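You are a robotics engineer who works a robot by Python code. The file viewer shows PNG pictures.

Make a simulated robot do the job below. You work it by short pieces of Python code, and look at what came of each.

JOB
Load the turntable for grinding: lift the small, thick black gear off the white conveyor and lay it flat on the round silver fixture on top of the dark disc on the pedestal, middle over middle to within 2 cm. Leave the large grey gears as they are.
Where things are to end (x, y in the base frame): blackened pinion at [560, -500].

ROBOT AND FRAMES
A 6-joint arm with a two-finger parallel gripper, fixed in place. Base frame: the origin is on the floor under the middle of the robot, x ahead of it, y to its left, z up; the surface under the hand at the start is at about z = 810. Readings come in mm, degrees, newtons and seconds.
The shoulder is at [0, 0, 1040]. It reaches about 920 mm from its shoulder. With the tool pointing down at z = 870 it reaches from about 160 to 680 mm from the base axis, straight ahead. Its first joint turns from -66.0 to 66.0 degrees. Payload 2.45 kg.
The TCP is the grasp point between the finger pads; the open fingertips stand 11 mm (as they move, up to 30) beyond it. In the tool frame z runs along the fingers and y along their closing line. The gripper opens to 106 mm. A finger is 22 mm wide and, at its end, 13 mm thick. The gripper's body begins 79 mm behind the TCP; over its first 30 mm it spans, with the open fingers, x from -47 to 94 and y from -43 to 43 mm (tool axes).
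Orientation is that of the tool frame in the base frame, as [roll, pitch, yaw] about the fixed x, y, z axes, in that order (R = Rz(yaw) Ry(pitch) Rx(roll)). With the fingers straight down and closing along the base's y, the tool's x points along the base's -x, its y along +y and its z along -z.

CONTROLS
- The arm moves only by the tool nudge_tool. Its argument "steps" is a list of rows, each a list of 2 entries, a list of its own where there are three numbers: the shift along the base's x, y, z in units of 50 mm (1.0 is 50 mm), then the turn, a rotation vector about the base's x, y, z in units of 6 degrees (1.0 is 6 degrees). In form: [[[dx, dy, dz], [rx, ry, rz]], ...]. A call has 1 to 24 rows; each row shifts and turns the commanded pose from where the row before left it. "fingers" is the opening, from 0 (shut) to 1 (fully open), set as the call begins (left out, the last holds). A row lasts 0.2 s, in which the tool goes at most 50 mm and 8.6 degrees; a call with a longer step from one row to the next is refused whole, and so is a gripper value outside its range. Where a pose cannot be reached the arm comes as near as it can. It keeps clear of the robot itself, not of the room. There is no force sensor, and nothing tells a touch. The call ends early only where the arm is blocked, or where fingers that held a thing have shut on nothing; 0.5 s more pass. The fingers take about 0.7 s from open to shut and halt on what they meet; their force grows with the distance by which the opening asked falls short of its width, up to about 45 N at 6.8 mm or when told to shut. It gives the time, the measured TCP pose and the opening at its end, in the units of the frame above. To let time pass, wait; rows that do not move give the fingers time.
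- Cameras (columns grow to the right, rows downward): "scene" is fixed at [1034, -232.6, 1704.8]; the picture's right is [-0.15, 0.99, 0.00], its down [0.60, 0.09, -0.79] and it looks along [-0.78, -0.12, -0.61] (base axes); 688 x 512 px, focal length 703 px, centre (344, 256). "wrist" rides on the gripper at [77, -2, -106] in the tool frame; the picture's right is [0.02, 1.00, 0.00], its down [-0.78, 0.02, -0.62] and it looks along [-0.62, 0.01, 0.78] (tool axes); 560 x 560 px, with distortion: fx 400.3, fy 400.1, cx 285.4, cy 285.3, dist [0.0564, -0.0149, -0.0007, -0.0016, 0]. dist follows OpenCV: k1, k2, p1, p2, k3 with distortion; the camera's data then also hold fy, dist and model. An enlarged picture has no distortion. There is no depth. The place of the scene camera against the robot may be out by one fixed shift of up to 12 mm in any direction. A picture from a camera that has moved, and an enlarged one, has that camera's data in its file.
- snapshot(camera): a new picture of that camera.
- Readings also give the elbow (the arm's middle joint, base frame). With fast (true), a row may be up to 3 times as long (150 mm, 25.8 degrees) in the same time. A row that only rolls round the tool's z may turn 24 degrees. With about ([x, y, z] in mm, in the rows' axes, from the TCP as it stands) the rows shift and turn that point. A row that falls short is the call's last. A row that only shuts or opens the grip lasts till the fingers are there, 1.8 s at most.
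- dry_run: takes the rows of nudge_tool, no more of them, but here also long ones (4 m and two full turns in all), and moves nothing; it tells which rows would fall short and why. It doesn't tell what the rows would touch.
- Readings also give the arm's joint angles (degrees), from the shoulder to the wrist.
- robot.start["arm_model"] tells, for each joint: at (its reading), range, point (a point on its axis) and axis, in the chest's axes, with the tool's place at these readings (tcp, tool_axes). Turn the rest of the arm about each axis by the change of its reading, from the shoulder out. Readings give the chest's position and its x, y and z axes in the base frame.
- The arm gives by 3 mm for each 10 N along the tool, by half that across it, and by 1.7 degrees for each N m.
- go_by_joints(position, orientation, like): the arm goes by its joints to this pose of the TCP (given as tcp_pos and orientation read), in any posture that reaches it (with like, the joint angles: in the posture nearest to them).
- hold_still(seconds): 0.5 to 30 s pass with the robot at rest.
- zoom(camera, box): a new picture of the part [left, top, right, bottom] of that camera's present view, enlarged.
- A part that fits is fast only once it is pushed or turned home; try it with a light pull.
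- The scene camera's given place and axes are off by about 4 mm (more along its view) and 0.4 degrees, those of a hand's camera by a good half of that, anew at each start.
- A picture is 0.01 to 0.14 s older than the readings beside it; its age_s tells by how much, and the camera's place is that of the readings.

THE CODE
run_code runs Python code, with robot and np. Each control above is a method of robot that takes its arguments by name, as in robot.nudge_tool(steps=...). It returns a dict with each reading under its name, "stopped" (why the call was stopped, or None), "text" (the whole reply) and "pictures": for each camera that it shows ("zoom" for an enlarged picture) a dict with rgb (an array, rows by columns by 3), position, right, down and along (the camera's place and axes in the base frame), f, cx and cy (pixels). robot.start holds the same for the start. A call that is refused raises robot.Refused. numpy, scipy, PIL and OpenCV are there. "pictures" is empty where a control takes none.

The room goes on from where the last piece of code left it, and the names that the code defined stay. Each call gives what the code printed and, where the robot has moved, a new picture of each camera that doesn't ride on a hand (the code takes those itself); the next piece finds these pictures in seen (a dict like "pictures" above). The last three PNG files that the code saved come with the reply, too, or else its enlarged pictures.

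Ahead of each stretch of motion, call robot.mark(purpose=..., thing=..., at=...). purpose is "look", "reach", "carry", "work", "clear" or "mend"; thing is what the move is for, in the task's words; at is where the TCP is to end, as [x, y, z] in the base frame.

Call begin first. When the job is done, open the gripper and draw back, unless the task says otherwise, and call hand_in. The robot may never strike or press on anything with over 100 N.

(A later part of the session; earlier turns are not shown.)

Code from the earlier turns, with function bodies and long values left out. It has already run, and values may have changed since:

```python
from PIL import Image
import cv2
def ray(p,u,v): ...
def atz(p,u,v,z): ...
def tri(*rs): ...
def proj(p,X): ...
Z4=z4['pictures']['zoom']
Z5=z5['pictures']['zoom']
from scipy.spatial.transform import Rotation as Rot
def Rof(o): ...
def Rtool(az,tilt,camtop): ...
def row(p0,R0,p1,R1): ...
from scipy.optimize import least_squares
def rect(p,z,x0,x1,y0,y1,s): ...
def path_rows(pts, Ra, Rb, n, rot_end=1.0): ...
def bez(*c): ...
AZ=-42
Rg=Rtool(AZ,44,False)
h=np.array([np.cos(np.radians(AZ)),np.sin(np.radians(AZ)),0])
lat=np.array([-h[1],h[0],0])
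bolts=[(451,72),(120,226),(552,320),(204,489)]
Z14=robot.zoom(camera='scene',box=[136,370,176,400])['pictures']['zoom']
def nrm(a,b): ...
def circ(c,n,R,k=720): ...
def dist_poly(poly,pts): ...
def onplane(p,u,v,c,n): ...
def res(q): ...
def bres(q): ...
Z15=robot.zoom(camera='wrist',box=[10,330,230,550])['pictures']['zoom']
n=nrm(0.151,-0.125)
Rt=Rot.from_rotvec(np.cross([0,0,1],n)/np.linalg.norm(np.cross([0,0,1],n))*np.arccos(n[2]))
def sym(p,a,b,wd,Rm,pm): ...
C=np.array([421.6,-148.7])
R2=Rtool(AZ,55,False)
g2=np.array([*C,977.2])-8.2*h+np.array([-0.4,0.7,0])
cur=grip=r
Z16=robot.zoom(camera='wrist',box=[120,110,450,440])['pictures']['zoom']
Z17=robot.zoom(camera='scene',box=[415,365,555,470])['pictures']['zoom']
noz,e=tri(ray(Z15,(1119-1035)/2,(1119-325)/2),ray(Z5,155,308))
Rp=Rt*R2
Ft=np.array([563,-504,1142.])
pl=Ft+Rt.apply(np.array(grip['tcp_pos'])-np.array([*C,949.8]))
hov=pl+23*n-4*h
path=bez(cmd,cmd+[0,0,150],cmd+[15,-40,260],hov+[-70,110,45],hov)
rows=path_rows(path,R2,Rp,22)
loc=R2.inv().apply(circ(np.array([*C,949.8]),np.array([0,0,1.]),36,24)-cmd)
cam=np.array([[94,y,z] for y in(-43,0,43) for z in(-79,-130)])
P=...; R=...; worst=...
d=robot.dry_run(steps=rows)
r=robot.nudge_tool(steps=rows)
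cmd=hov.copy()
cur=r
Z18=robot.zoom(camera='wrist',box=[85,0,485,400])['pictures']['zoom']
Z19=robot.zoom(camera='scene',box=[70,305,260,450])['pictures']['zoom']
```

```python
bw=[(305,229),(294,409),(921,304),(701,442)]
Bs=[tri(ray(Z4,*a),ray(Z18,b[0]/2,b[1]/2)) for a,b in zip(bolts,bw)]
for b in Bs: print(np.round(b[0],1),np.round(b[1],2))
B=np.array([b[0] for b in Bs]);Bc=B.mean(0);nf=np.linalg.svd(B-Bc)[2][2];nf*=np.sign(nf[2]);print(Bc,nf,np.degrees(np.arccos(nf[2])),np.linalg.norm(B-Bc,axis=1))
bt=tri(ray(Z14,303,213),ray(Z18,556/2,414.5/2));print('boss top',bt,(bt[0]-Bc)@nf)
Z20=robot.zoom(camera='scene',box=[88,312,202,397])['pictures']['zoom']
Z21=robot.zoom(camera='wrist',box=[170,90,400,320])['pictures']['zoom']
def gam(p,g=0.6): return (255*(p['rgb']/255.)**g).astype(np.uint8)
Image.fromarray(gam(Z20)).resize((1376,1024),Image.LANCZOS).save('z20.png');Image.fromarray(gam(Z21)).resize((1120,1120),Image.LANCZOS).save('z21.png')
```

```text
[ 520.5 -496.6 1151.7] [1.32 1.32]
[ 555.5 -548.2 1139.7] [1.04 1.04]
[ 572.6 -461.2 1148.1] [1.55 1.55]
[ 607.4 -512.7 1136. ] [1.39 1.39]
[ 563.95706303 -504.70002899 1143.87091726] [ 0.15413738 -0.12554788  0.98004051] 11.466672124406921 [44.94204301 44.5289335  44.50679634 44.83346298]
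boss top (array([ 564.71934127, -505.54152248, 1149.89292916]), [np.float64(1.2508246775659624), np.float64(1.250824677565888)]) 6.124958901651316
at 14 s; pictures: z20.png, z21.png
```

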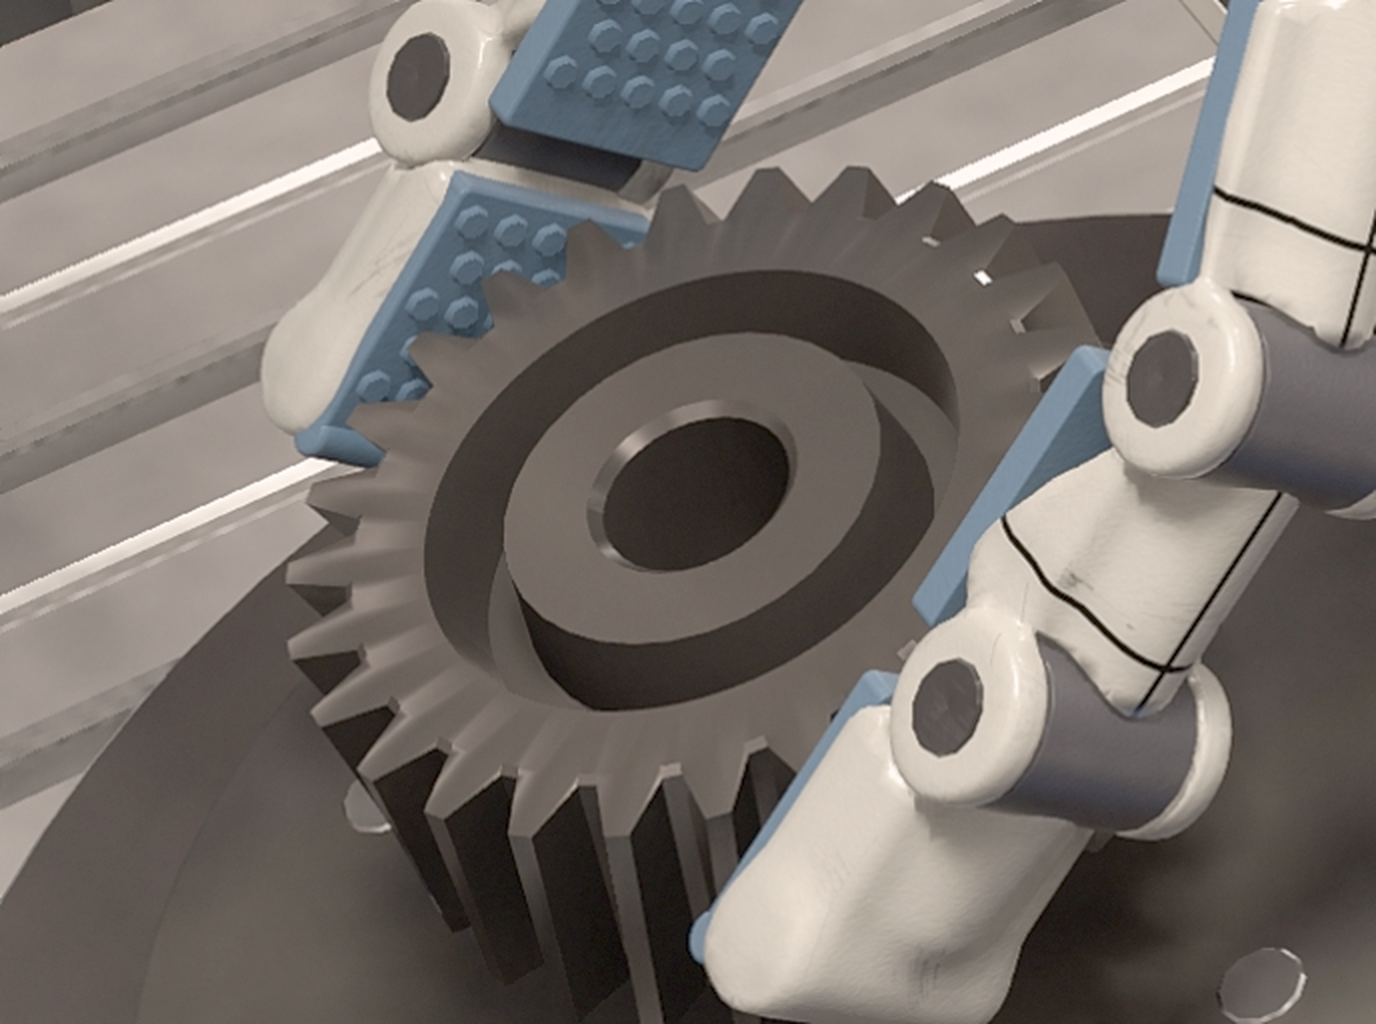

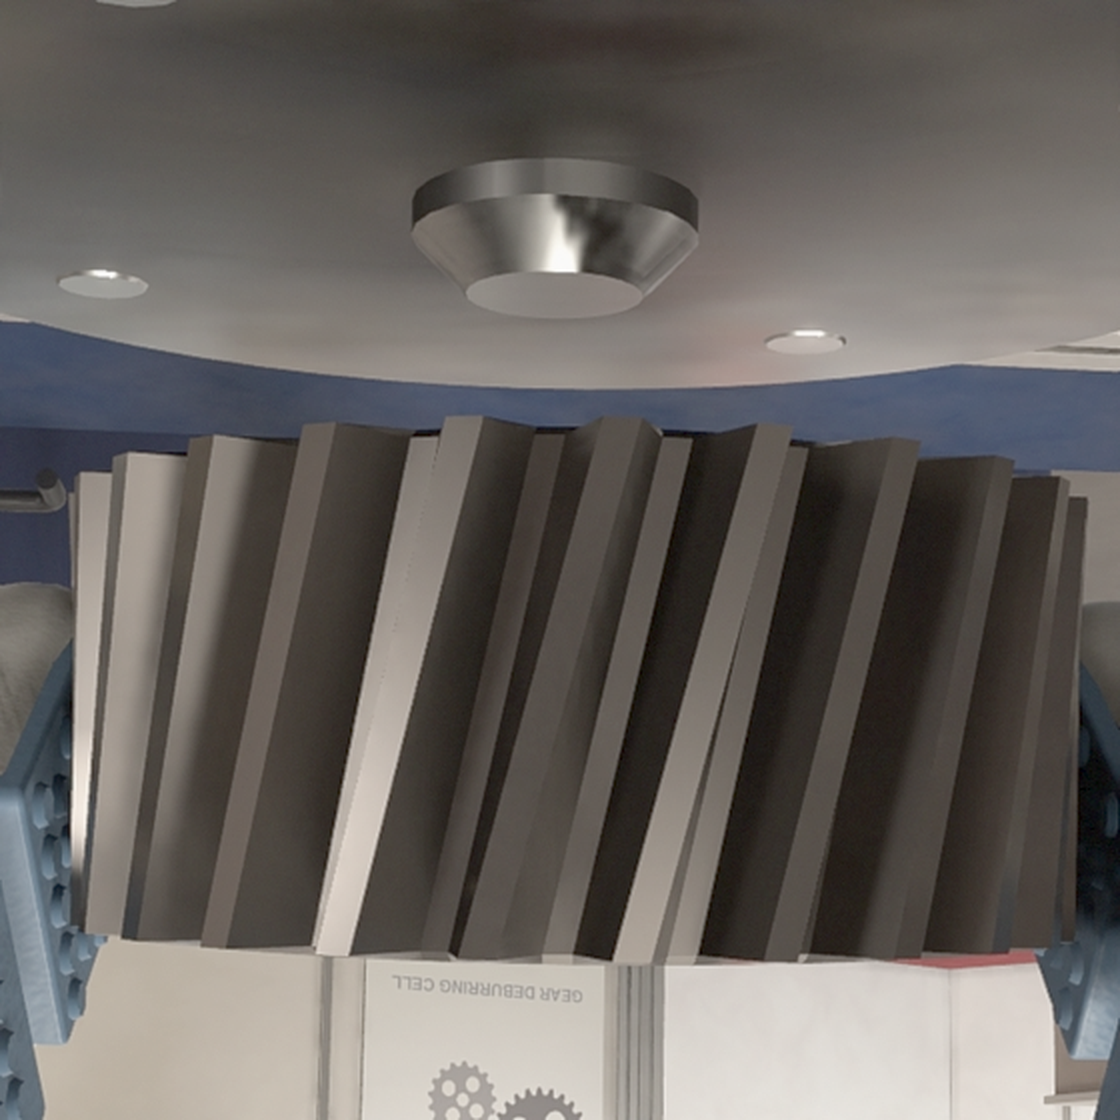

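```python
# shift scene camera so that rays meet
o1,d1=ray(Z14,303,213);o2,d2=ray(Z18,556/2,414.5/2);m=np.cross(d1,d2);m/=np.linalg.norm(m);sh=m*((o2-o1)@m);print('skew',sh)
def shf(p): q=dict(p);q['position']=p['position']+sh;return q
B=np.array([tri(ray(shf(Z4),*a),ray(Z18,b[0]/2,b[1]/2))[0] for a,b in zip(bolts,bw)]);Bc=B.mean(0)
tS=np.array([(1058,263),(1006,215),(938,183),(858,167),(768,168),(675,187),(582,222),(493,276),(415,341),(354,417),(311,494),(289,574),(291,649),(315,718),(365,775),(434,815),(521,835),(617,836),(720,816)])/2
bW=np.array([(78,474),(120,454),(201,436),(320,423),(465,417),(622,417),(773,425),(904,439),(1004,457),(1064,478)])/2
tW=np.array([(131,938),(215,946),(333,953),(477,958),(633,961),(783,961),(908,958),(1002,953)])/2
def teeth(c,nn,R,ph,idx):
    e1=h-(h@nn)*nn;e1/=np.linalg.norm(e1);e2=np.cross(nn,e1);t=(ph+np.array(idx)*2*np.pi/26)[:,None]
    return c+R*(np.cos(t)*e1+np.sin(t)*e2)
def pres(q):
    c=q[:3];nn=nrm(*q[3:5]);R,H=q[5:7]
    return np.r_[(proj(shf(Z20),teeth(c+H*nn,nn,R,q[7],np.arange(len(tS))))-tS).ravel(),
      (proj(Z21,teeth(c,nn,R,q[8],-np.arange(len(bW))))-bW).ravel(),(proj(Z21,teeth(c+H*nn,nn,R,q[9],-np.arange(len(tW))))-tW).ravel()]
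f=least_squares(pres,[*(Bc+23*nf),0.157,-0.128,35,30,np.radians(150),np.radians(242),np.radians(228)],x_scale=[1,1,1,.01,.01,1,1,.02,.02,.02])
print(np.round(f.x,3),np.std(f.fun),np.abs(f.fun).max())
pc=f.x[:3];pn=nrm(*f.x[3:5]);d=Bc-pc
e1=h-(h@nf)*nf;e1/=np.linalg.norm(e1);e2=np.cross(nf,e1)
print('to go',d,'along',d@e1,'lat',d@e2,'normal',d@nf,'tilt err',np.degrees(np.cross(pn,nf)))
ff=least_squares(lambda q:dist_poly(proj(Z21,circ(Bc+q[0]*nf,nf,q[1])),np.array([(412,196),(440,175),(490,161),(555,157),(620,162),(670,178),(699,200)])/2),[0,10]);print('foot',ff.x,ff.fun)
print('expected axis',(Rof(cur['orientation'])*Rof(grip['orientation']).inv()).apply([0,0,1]),pn)
```

```text
skew [-0.69709718 -1.87274474  1.5050356 ]
[ 5.625030e+02 -5.026640e+02  1.168914e+03  1.500000e-01 -1.230000e-01
  3.432800e+01  2.833500e+01  3.066000e+00  4.291000e+00  4.019000e+00] 1.6169629376918038 5.536627294166351
to go [  1.03925059  -2.9919946  -24.29110873] along 7.5450185966544385 lat -1.284188781244361 normal -23.27044456627127 tilt err [0.29280582 0.38369036 0.00310109]
foot [-0.23124992 10.36850273] [ 0.95751269 -0.1153889   0.39132442  0.23140062  0.38665654 -0.97933725
 -0.79297671]
expected axis [ 0.14558273 -0.12346845  0.98161154] [ 0.14756212 -0.12054335  0.98167954]
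at 14 s; pictures: none, as the robot has not moved
```

```python
dl=7.2*e1-1.3*e2
end=cmd+dl-23.6*nf
Rp2=Rot.from_rotvec(np.cross(pn,nf))*Rp
rows=path_rows(bez(cmd,cmd+dl-4*nf,cmd+dl-10*nf,end),Rp,Rp2,7,rot_end=0.6)
d=robot.dry_run(steps=rows);print(d['text'])
robot.mark(purpose='carry',thing='small thick black gear',at=[float(x) for x in end])
prev=cur
r=robot.nudge_tool(steps=rows);print(r['text'],end,Rp2.as_euler('xyz',degrees=True));cmd=end.copy();cur=r
mv=np.array(r['tcp_pos'])-prev['tcp_pos'];print('moved',mv@e1,mv@e2,mv@nf)
Z22=robot.zoom(camera='wrist',box=[135,60,435,360])['pictures']['zoom']
Image.fromarray(gam(Z22)).resize((1120,1120),Image.LANCZOS).save('z22.png')
Z23=robot.zoom(camera='scene',box=[70,305,260,450])['pictures']['zoom']
Image.fromarray(gam(Z23)).resize((1376,1024),Image.LANCZOS).save('z23.png')
print(proj(shf(Z23),Bc+28.3*nf)*2)
```

```text
max step 5.8235116606082 0.1685023054810098
every row is in reach
t: 15.2
tcp_pos: [562.6, -505.1, 1175.8]
orientation: [-179.4, 44.2, 138.4]
finger_gap: 69.9
joint angles: [41.8, 45.4, 0.0, 74.2, -0.7, 45.9, 0.4]
elbow: [165.4, -147.8, 1261.7]
joints allow a turn about the tool's z of: [170.0, -170.0]
chest position: [-0.2, -0.4, 1040.4]
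chest axes: [[1.0, 0.0, 0.0], [0.0, 1.0, 0.0], [0.0, 0.0, 1.0]] [ 561.59035063 -504.16295134 1169.59170545] [-179.31592289   43.43538829  138.5218781 ]
moved 5.920441078508545 -2.2913979494001353 -16.680463808701287
[[555.46297542 460.19022299]]
at 15 s; pictures: scene, z22.png, z23.png
```

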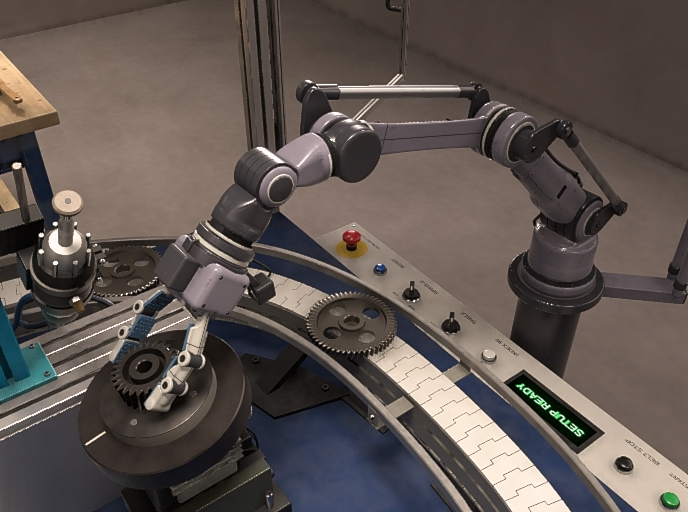

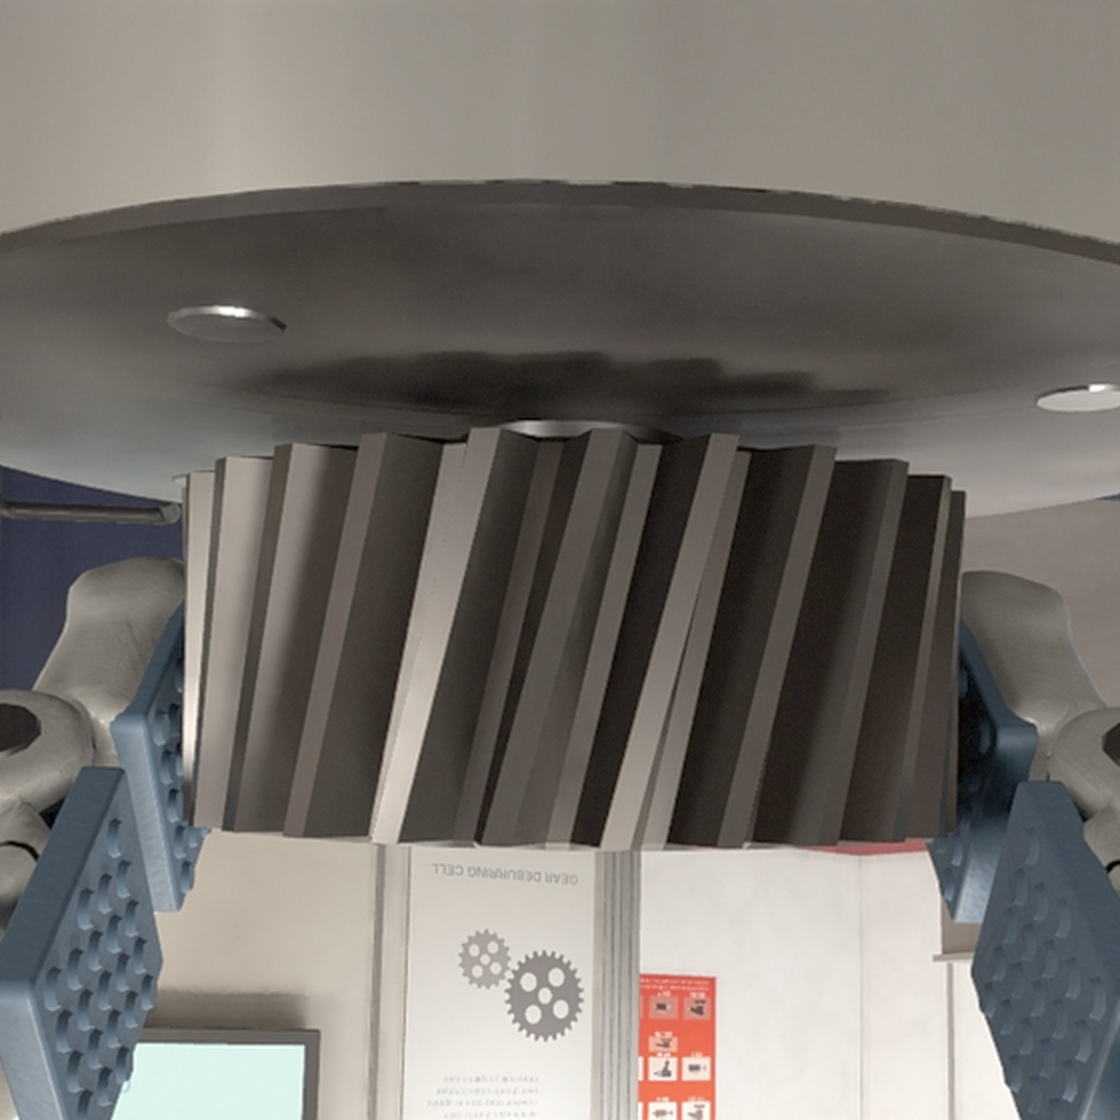

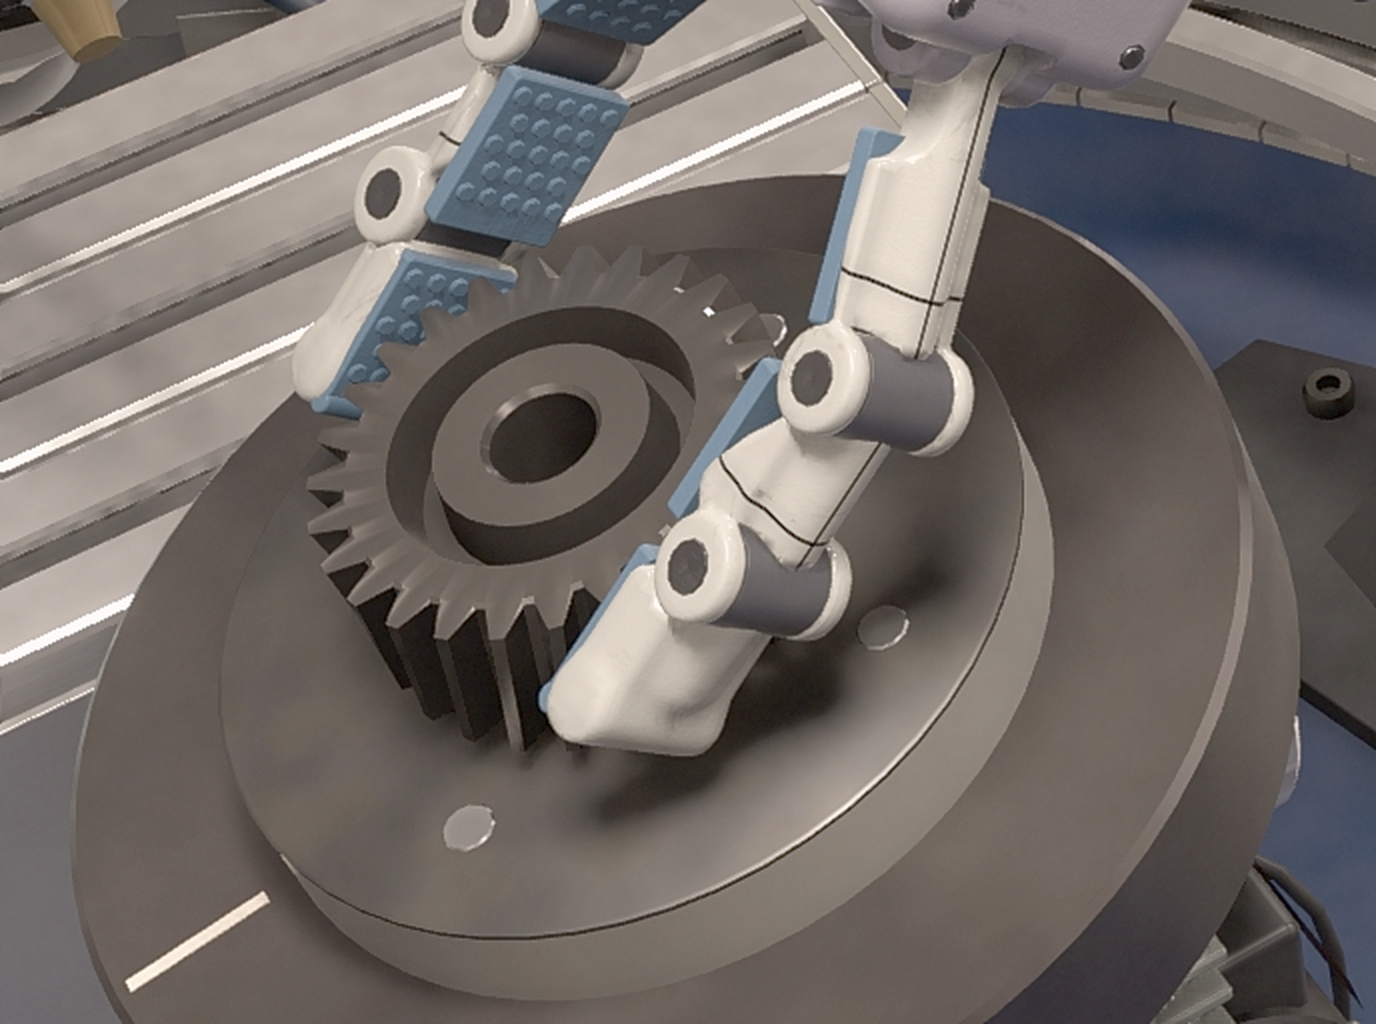

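```python
ch=[(587,515),(600,465),(640,422),(710,399),(765,410),(797,452),(785,505),(740,552),(672,572),(615,559)]
ff=least_squares(lambda q:dist_poly(proj(shf(Z20),circ(pc+28.3*pn+q[0]*e1+q[1]*e2,pn,q[2])),np.array(ch)/2),[0,0,9]);print('chamfer',ff.x)
for H in (34.4,34.9,35.4):
    X=onplane(shf(Z23),541/2,433/2,Bc+H*nf,nf)-Bc;print(H,X@e1,X@e2)
print(proj(Z22,B[[0,2]])*2)
Z24=robot.zoom(camera='wrist',box=[238,130,332,224])['pictures']['zoom']
im=cv2.resize(gam(Z24),(1120,1120),interpolation=cv2.INTER_CUBIC)
Image.fromarray(im[::-1,::-1].copy()).save('z24.png')
```

```text
chamfer [-0.270978   -0.82470587  9.03533352]
34.4 -0.28896061241277554 -0.377442594940517
34.9 -0.24202260037119708 0.08300412425680988
35.4 -0.19508458832952658 0.5434508434541413
[[ 231.78058165  338.86615517]
 [1096.93405427  407.61717485]]
at 15 s; pictures: z24.png
```

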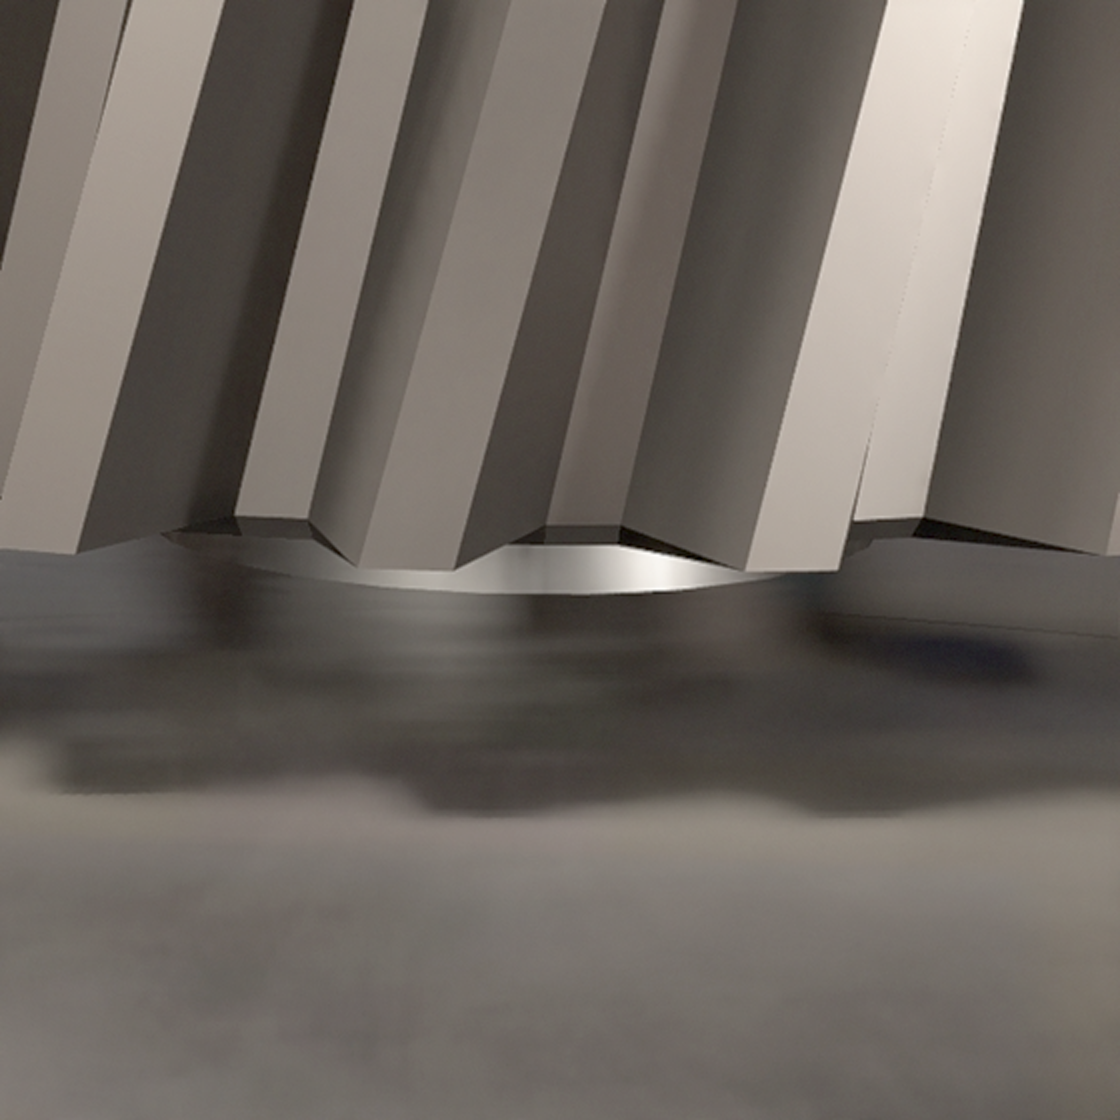

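```python
up=cmd+5.0*nf-1.0*e1
robot.mark(purpose='clear',thing='small thick black gear',at=[float(x) for x in up])
r=robot.nudge_tool(steps=path_rows([cmd,up],Rp2,Rp,2));print(r['text']);cmd=up.copy()
r=robot.nudge_tool(steps=[[[0,0,0],[0,0,0]]],fingers=0.9);print(r['text']);cur=r
Z25=robot.zoom(camera='wrist',box=[135,60,435,360])['pictures']['zoom']
Image.fromarray(gam(Z25)).resize((1120,1120),Image.LANCZOS).save('z25.png')
Z26=robot.zoom(camera='scene',box=[70,305,260,450])['pictures']['zoom']
Image.fromarray(gam(Z26)).resize((1376,1024),Image.LANCZOS).save('z26.png')
```

```text
max step 2.5495097567963665 0.2413312862899416
t: 15.9
tcp_pos: [562.4, -504.9, 1175.8]
orientation: [-179.4, 44.5, 138.4]
finger_gap: 69.9
joint angles: [41.8, 44.7, 0.0, 74.9, -0.7, 45.5, 0.4]
elbow: [164.4, -144.5, 1263.6]
joints allow a turn about the tool's z of: [170.0, -170.0]
chest position: [-0.1, -0.5, 1040.4]
chest axes: [[1.0, 0.0, -0.0001], [0.0, 1.0, 0.0002], [0.0001, -0.0002, 1.0]]
t: 16.5
tcp_pos: [562.7, -504.2, 1174.9]
orientation: [-179.3, 44.0, 138.3]
finger_gap: 95.0
joint angles: [41.7, 45.3, 0.0, 74.2, -0.9, 46.1, 0.5]
elbow: [165.3, -150.0, 1259.7]
joints allow a turn about the tool's z of: [170.0, -170.0]
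chest position: [-0.2, -0.4, 1040.4]
chest axes: [[1.0, 0.0, 0.0], [0.0, 1.0, 0.0], [0.0, 0.0, 1.0]]
at 17 s; pictures: scene, z25.png, z26.png
```

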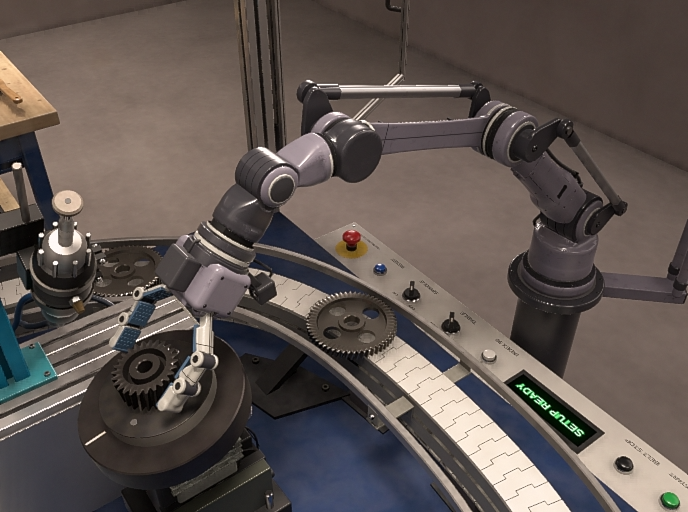

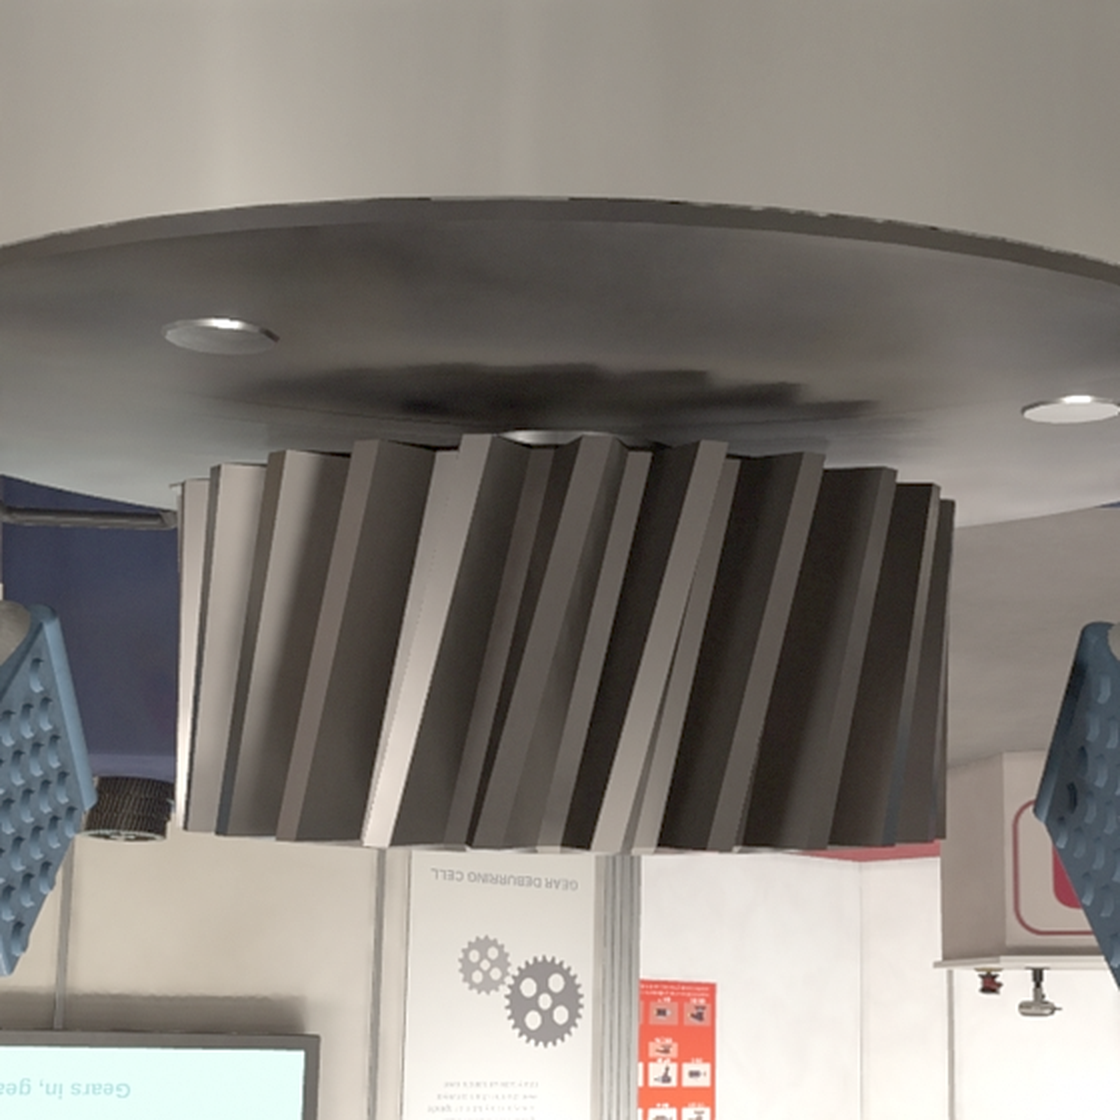

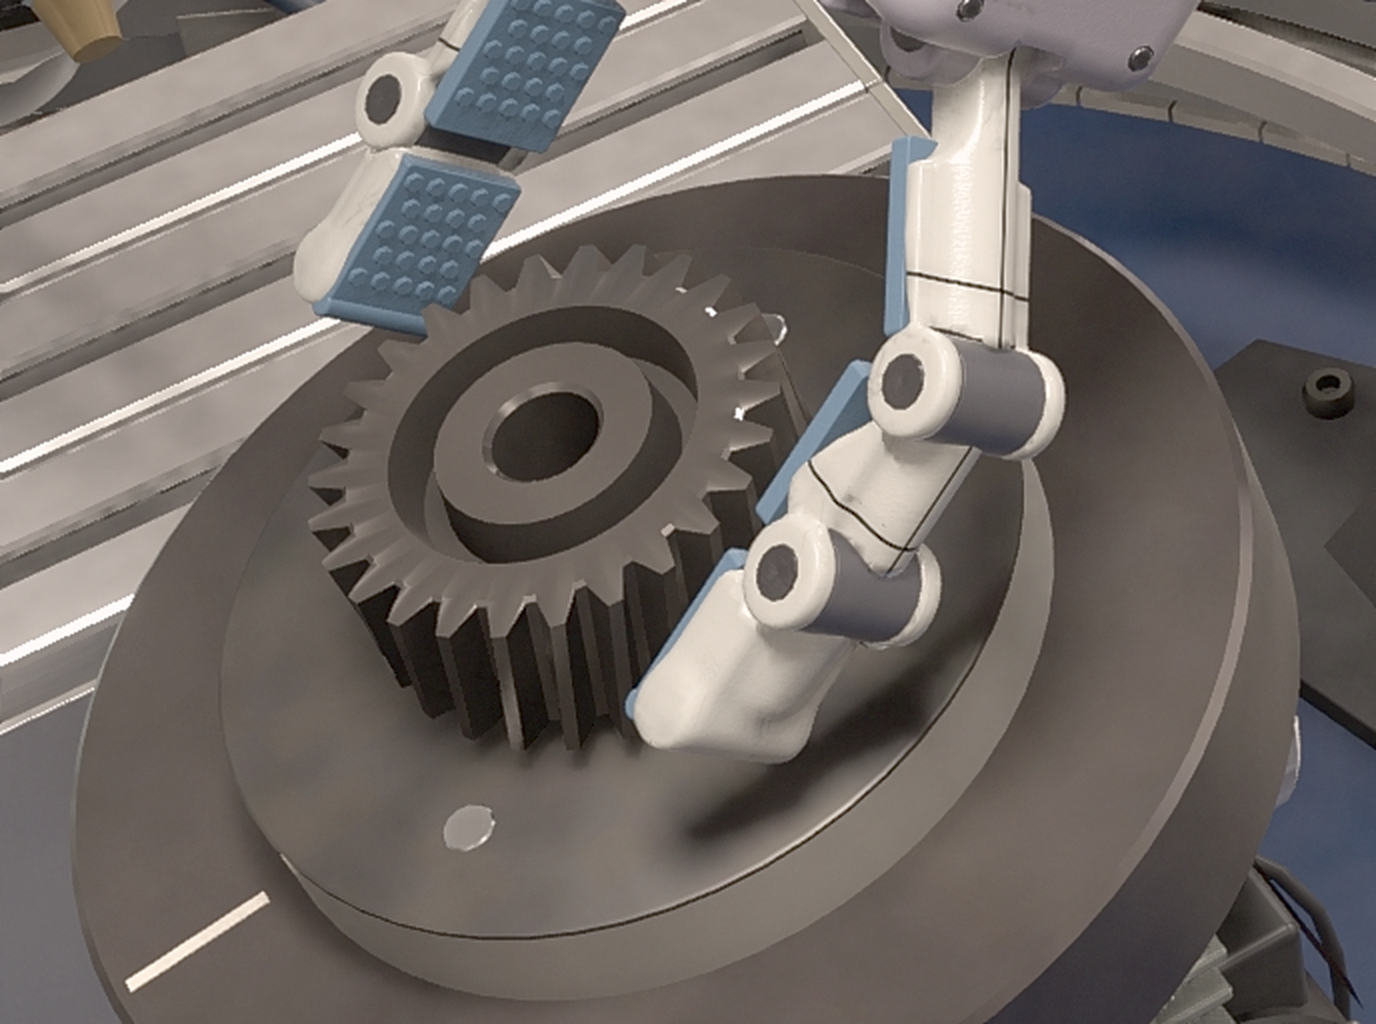

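```python
tzp=Rp.as_matrix()[:,2]
back=cmd-125*h+[0,0,75]+10*lat
rows=path_rows(bez(cmd,cmd-50*tzp,back),Rp,Rp,8)
d=robot.dry_run(steps=rows);print(d['text'])
if d['text'].startswith('every'):
    robot.mark(purpose='clear',thing='small thick black gear',at=[float(x) for x in back])
    r=robot.nudge_tool(steps=rows,fingers=1.0);print(r['text']);cmd=back.copy()
Z27=robot.zoom(camera='scene',box=[70,305,260,450])['pictures']['zoom']
Image.fromarray(gam(Z27)).resize((1376,1024),Image.LANCZOS).save('z27.png')
a=cv2.cvtColor(gam(Z26),cv2.COLOR_RGB2GRAY)[150:290,190:350].astype(np.float32);b=cv2.cvtColor(gam(Z27),cv2.COLOR_RGB2GRAY)[150:290,190:350].astype(np.float32)
print('shift px',cv2.phaseCorrelate(a,b))
W5=robot.snapshot(camera='wrist')['pictures']['wrist'];u,v=proj(W5,Bc+15*nf)[0]
Z28=robot.zoom(camera='wrist',box=[int(u-100),max(0,int(v-100)),int(u+100),max(0,int(v-100))+200])['pictures']['zoom']
Image.fromarray(gam(Z28)[::-1,::-1].copy()).resize((1120,1120),Image.LANCZOS).save('z28.png')
```

```text
max step 28.122276397977952 0.0
every row is in reach
t: 18.4
tcp_pos: [475.2, -414.9, 1250.4]
orientation: [-179.3, 44.0, 138.3]
finger_gap: 106.2
joint angles: [40.5, 18.0, 0.0, 74.6, -2.0, 46.2, 2.2]
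elbow: [72.3, -64.5, 1337.9]
joints allow a turn about the tool's z of: [170.0, -170.0]
chest position: [-0.2, -0.4, 1040.4]
chest axes: [[1.0, 0.0, 0.0], [0.0, 1.0, 0.0], [0.0, 0.0, 1.0]]
shift px ((0.023716318162470884, -0.03672693350883094), 0.8928091728025013)
at 18 s; pictures: scene, z27.png, z28.png
```

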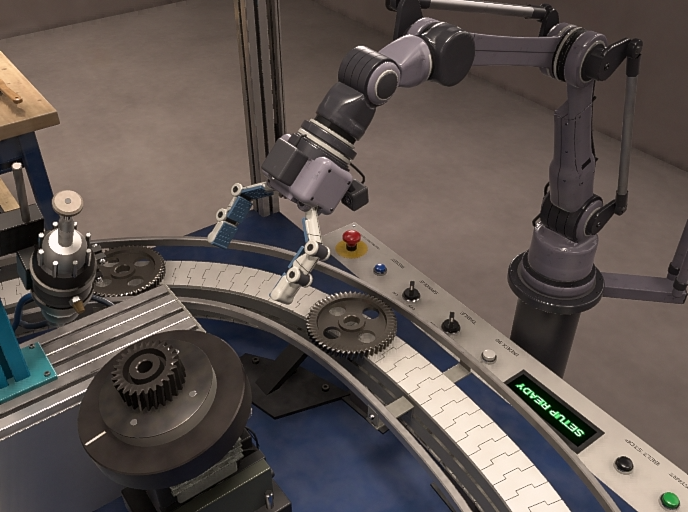

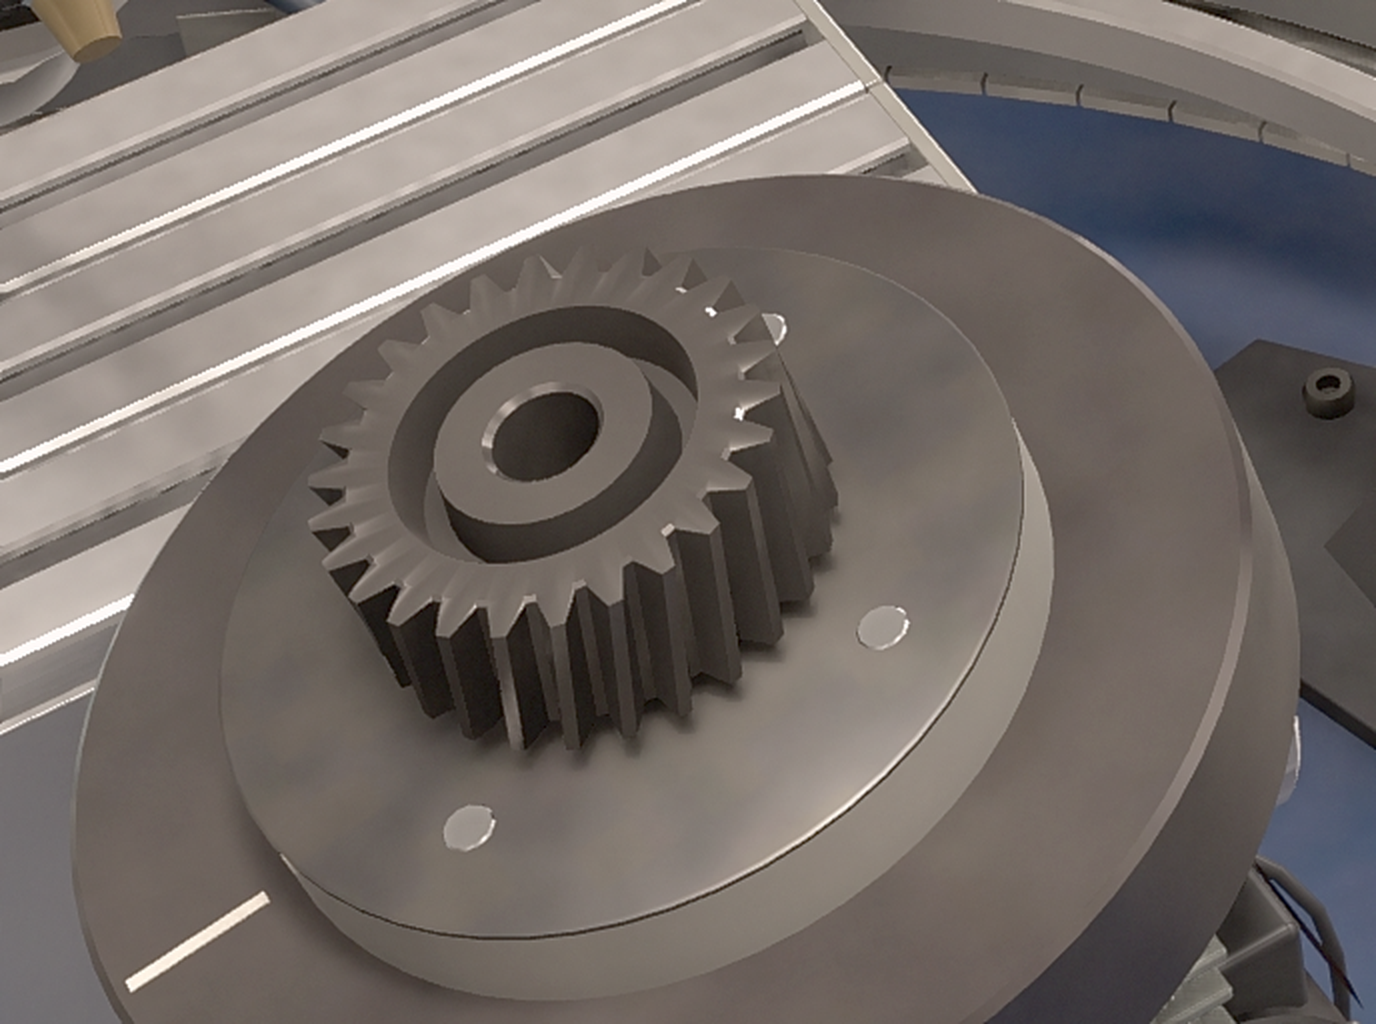

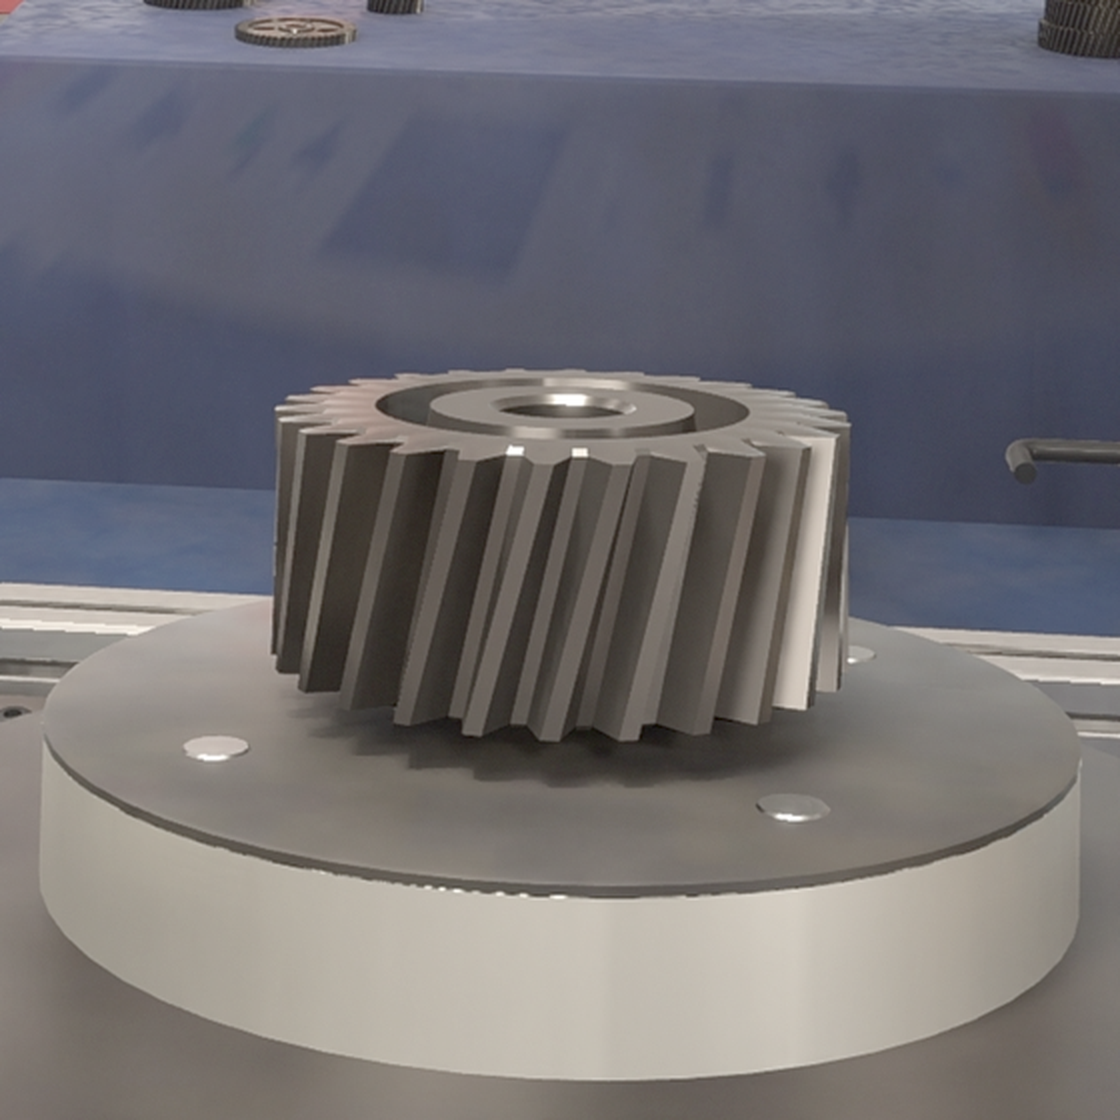

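Request:
hand_in()

```text
Handed in.
```

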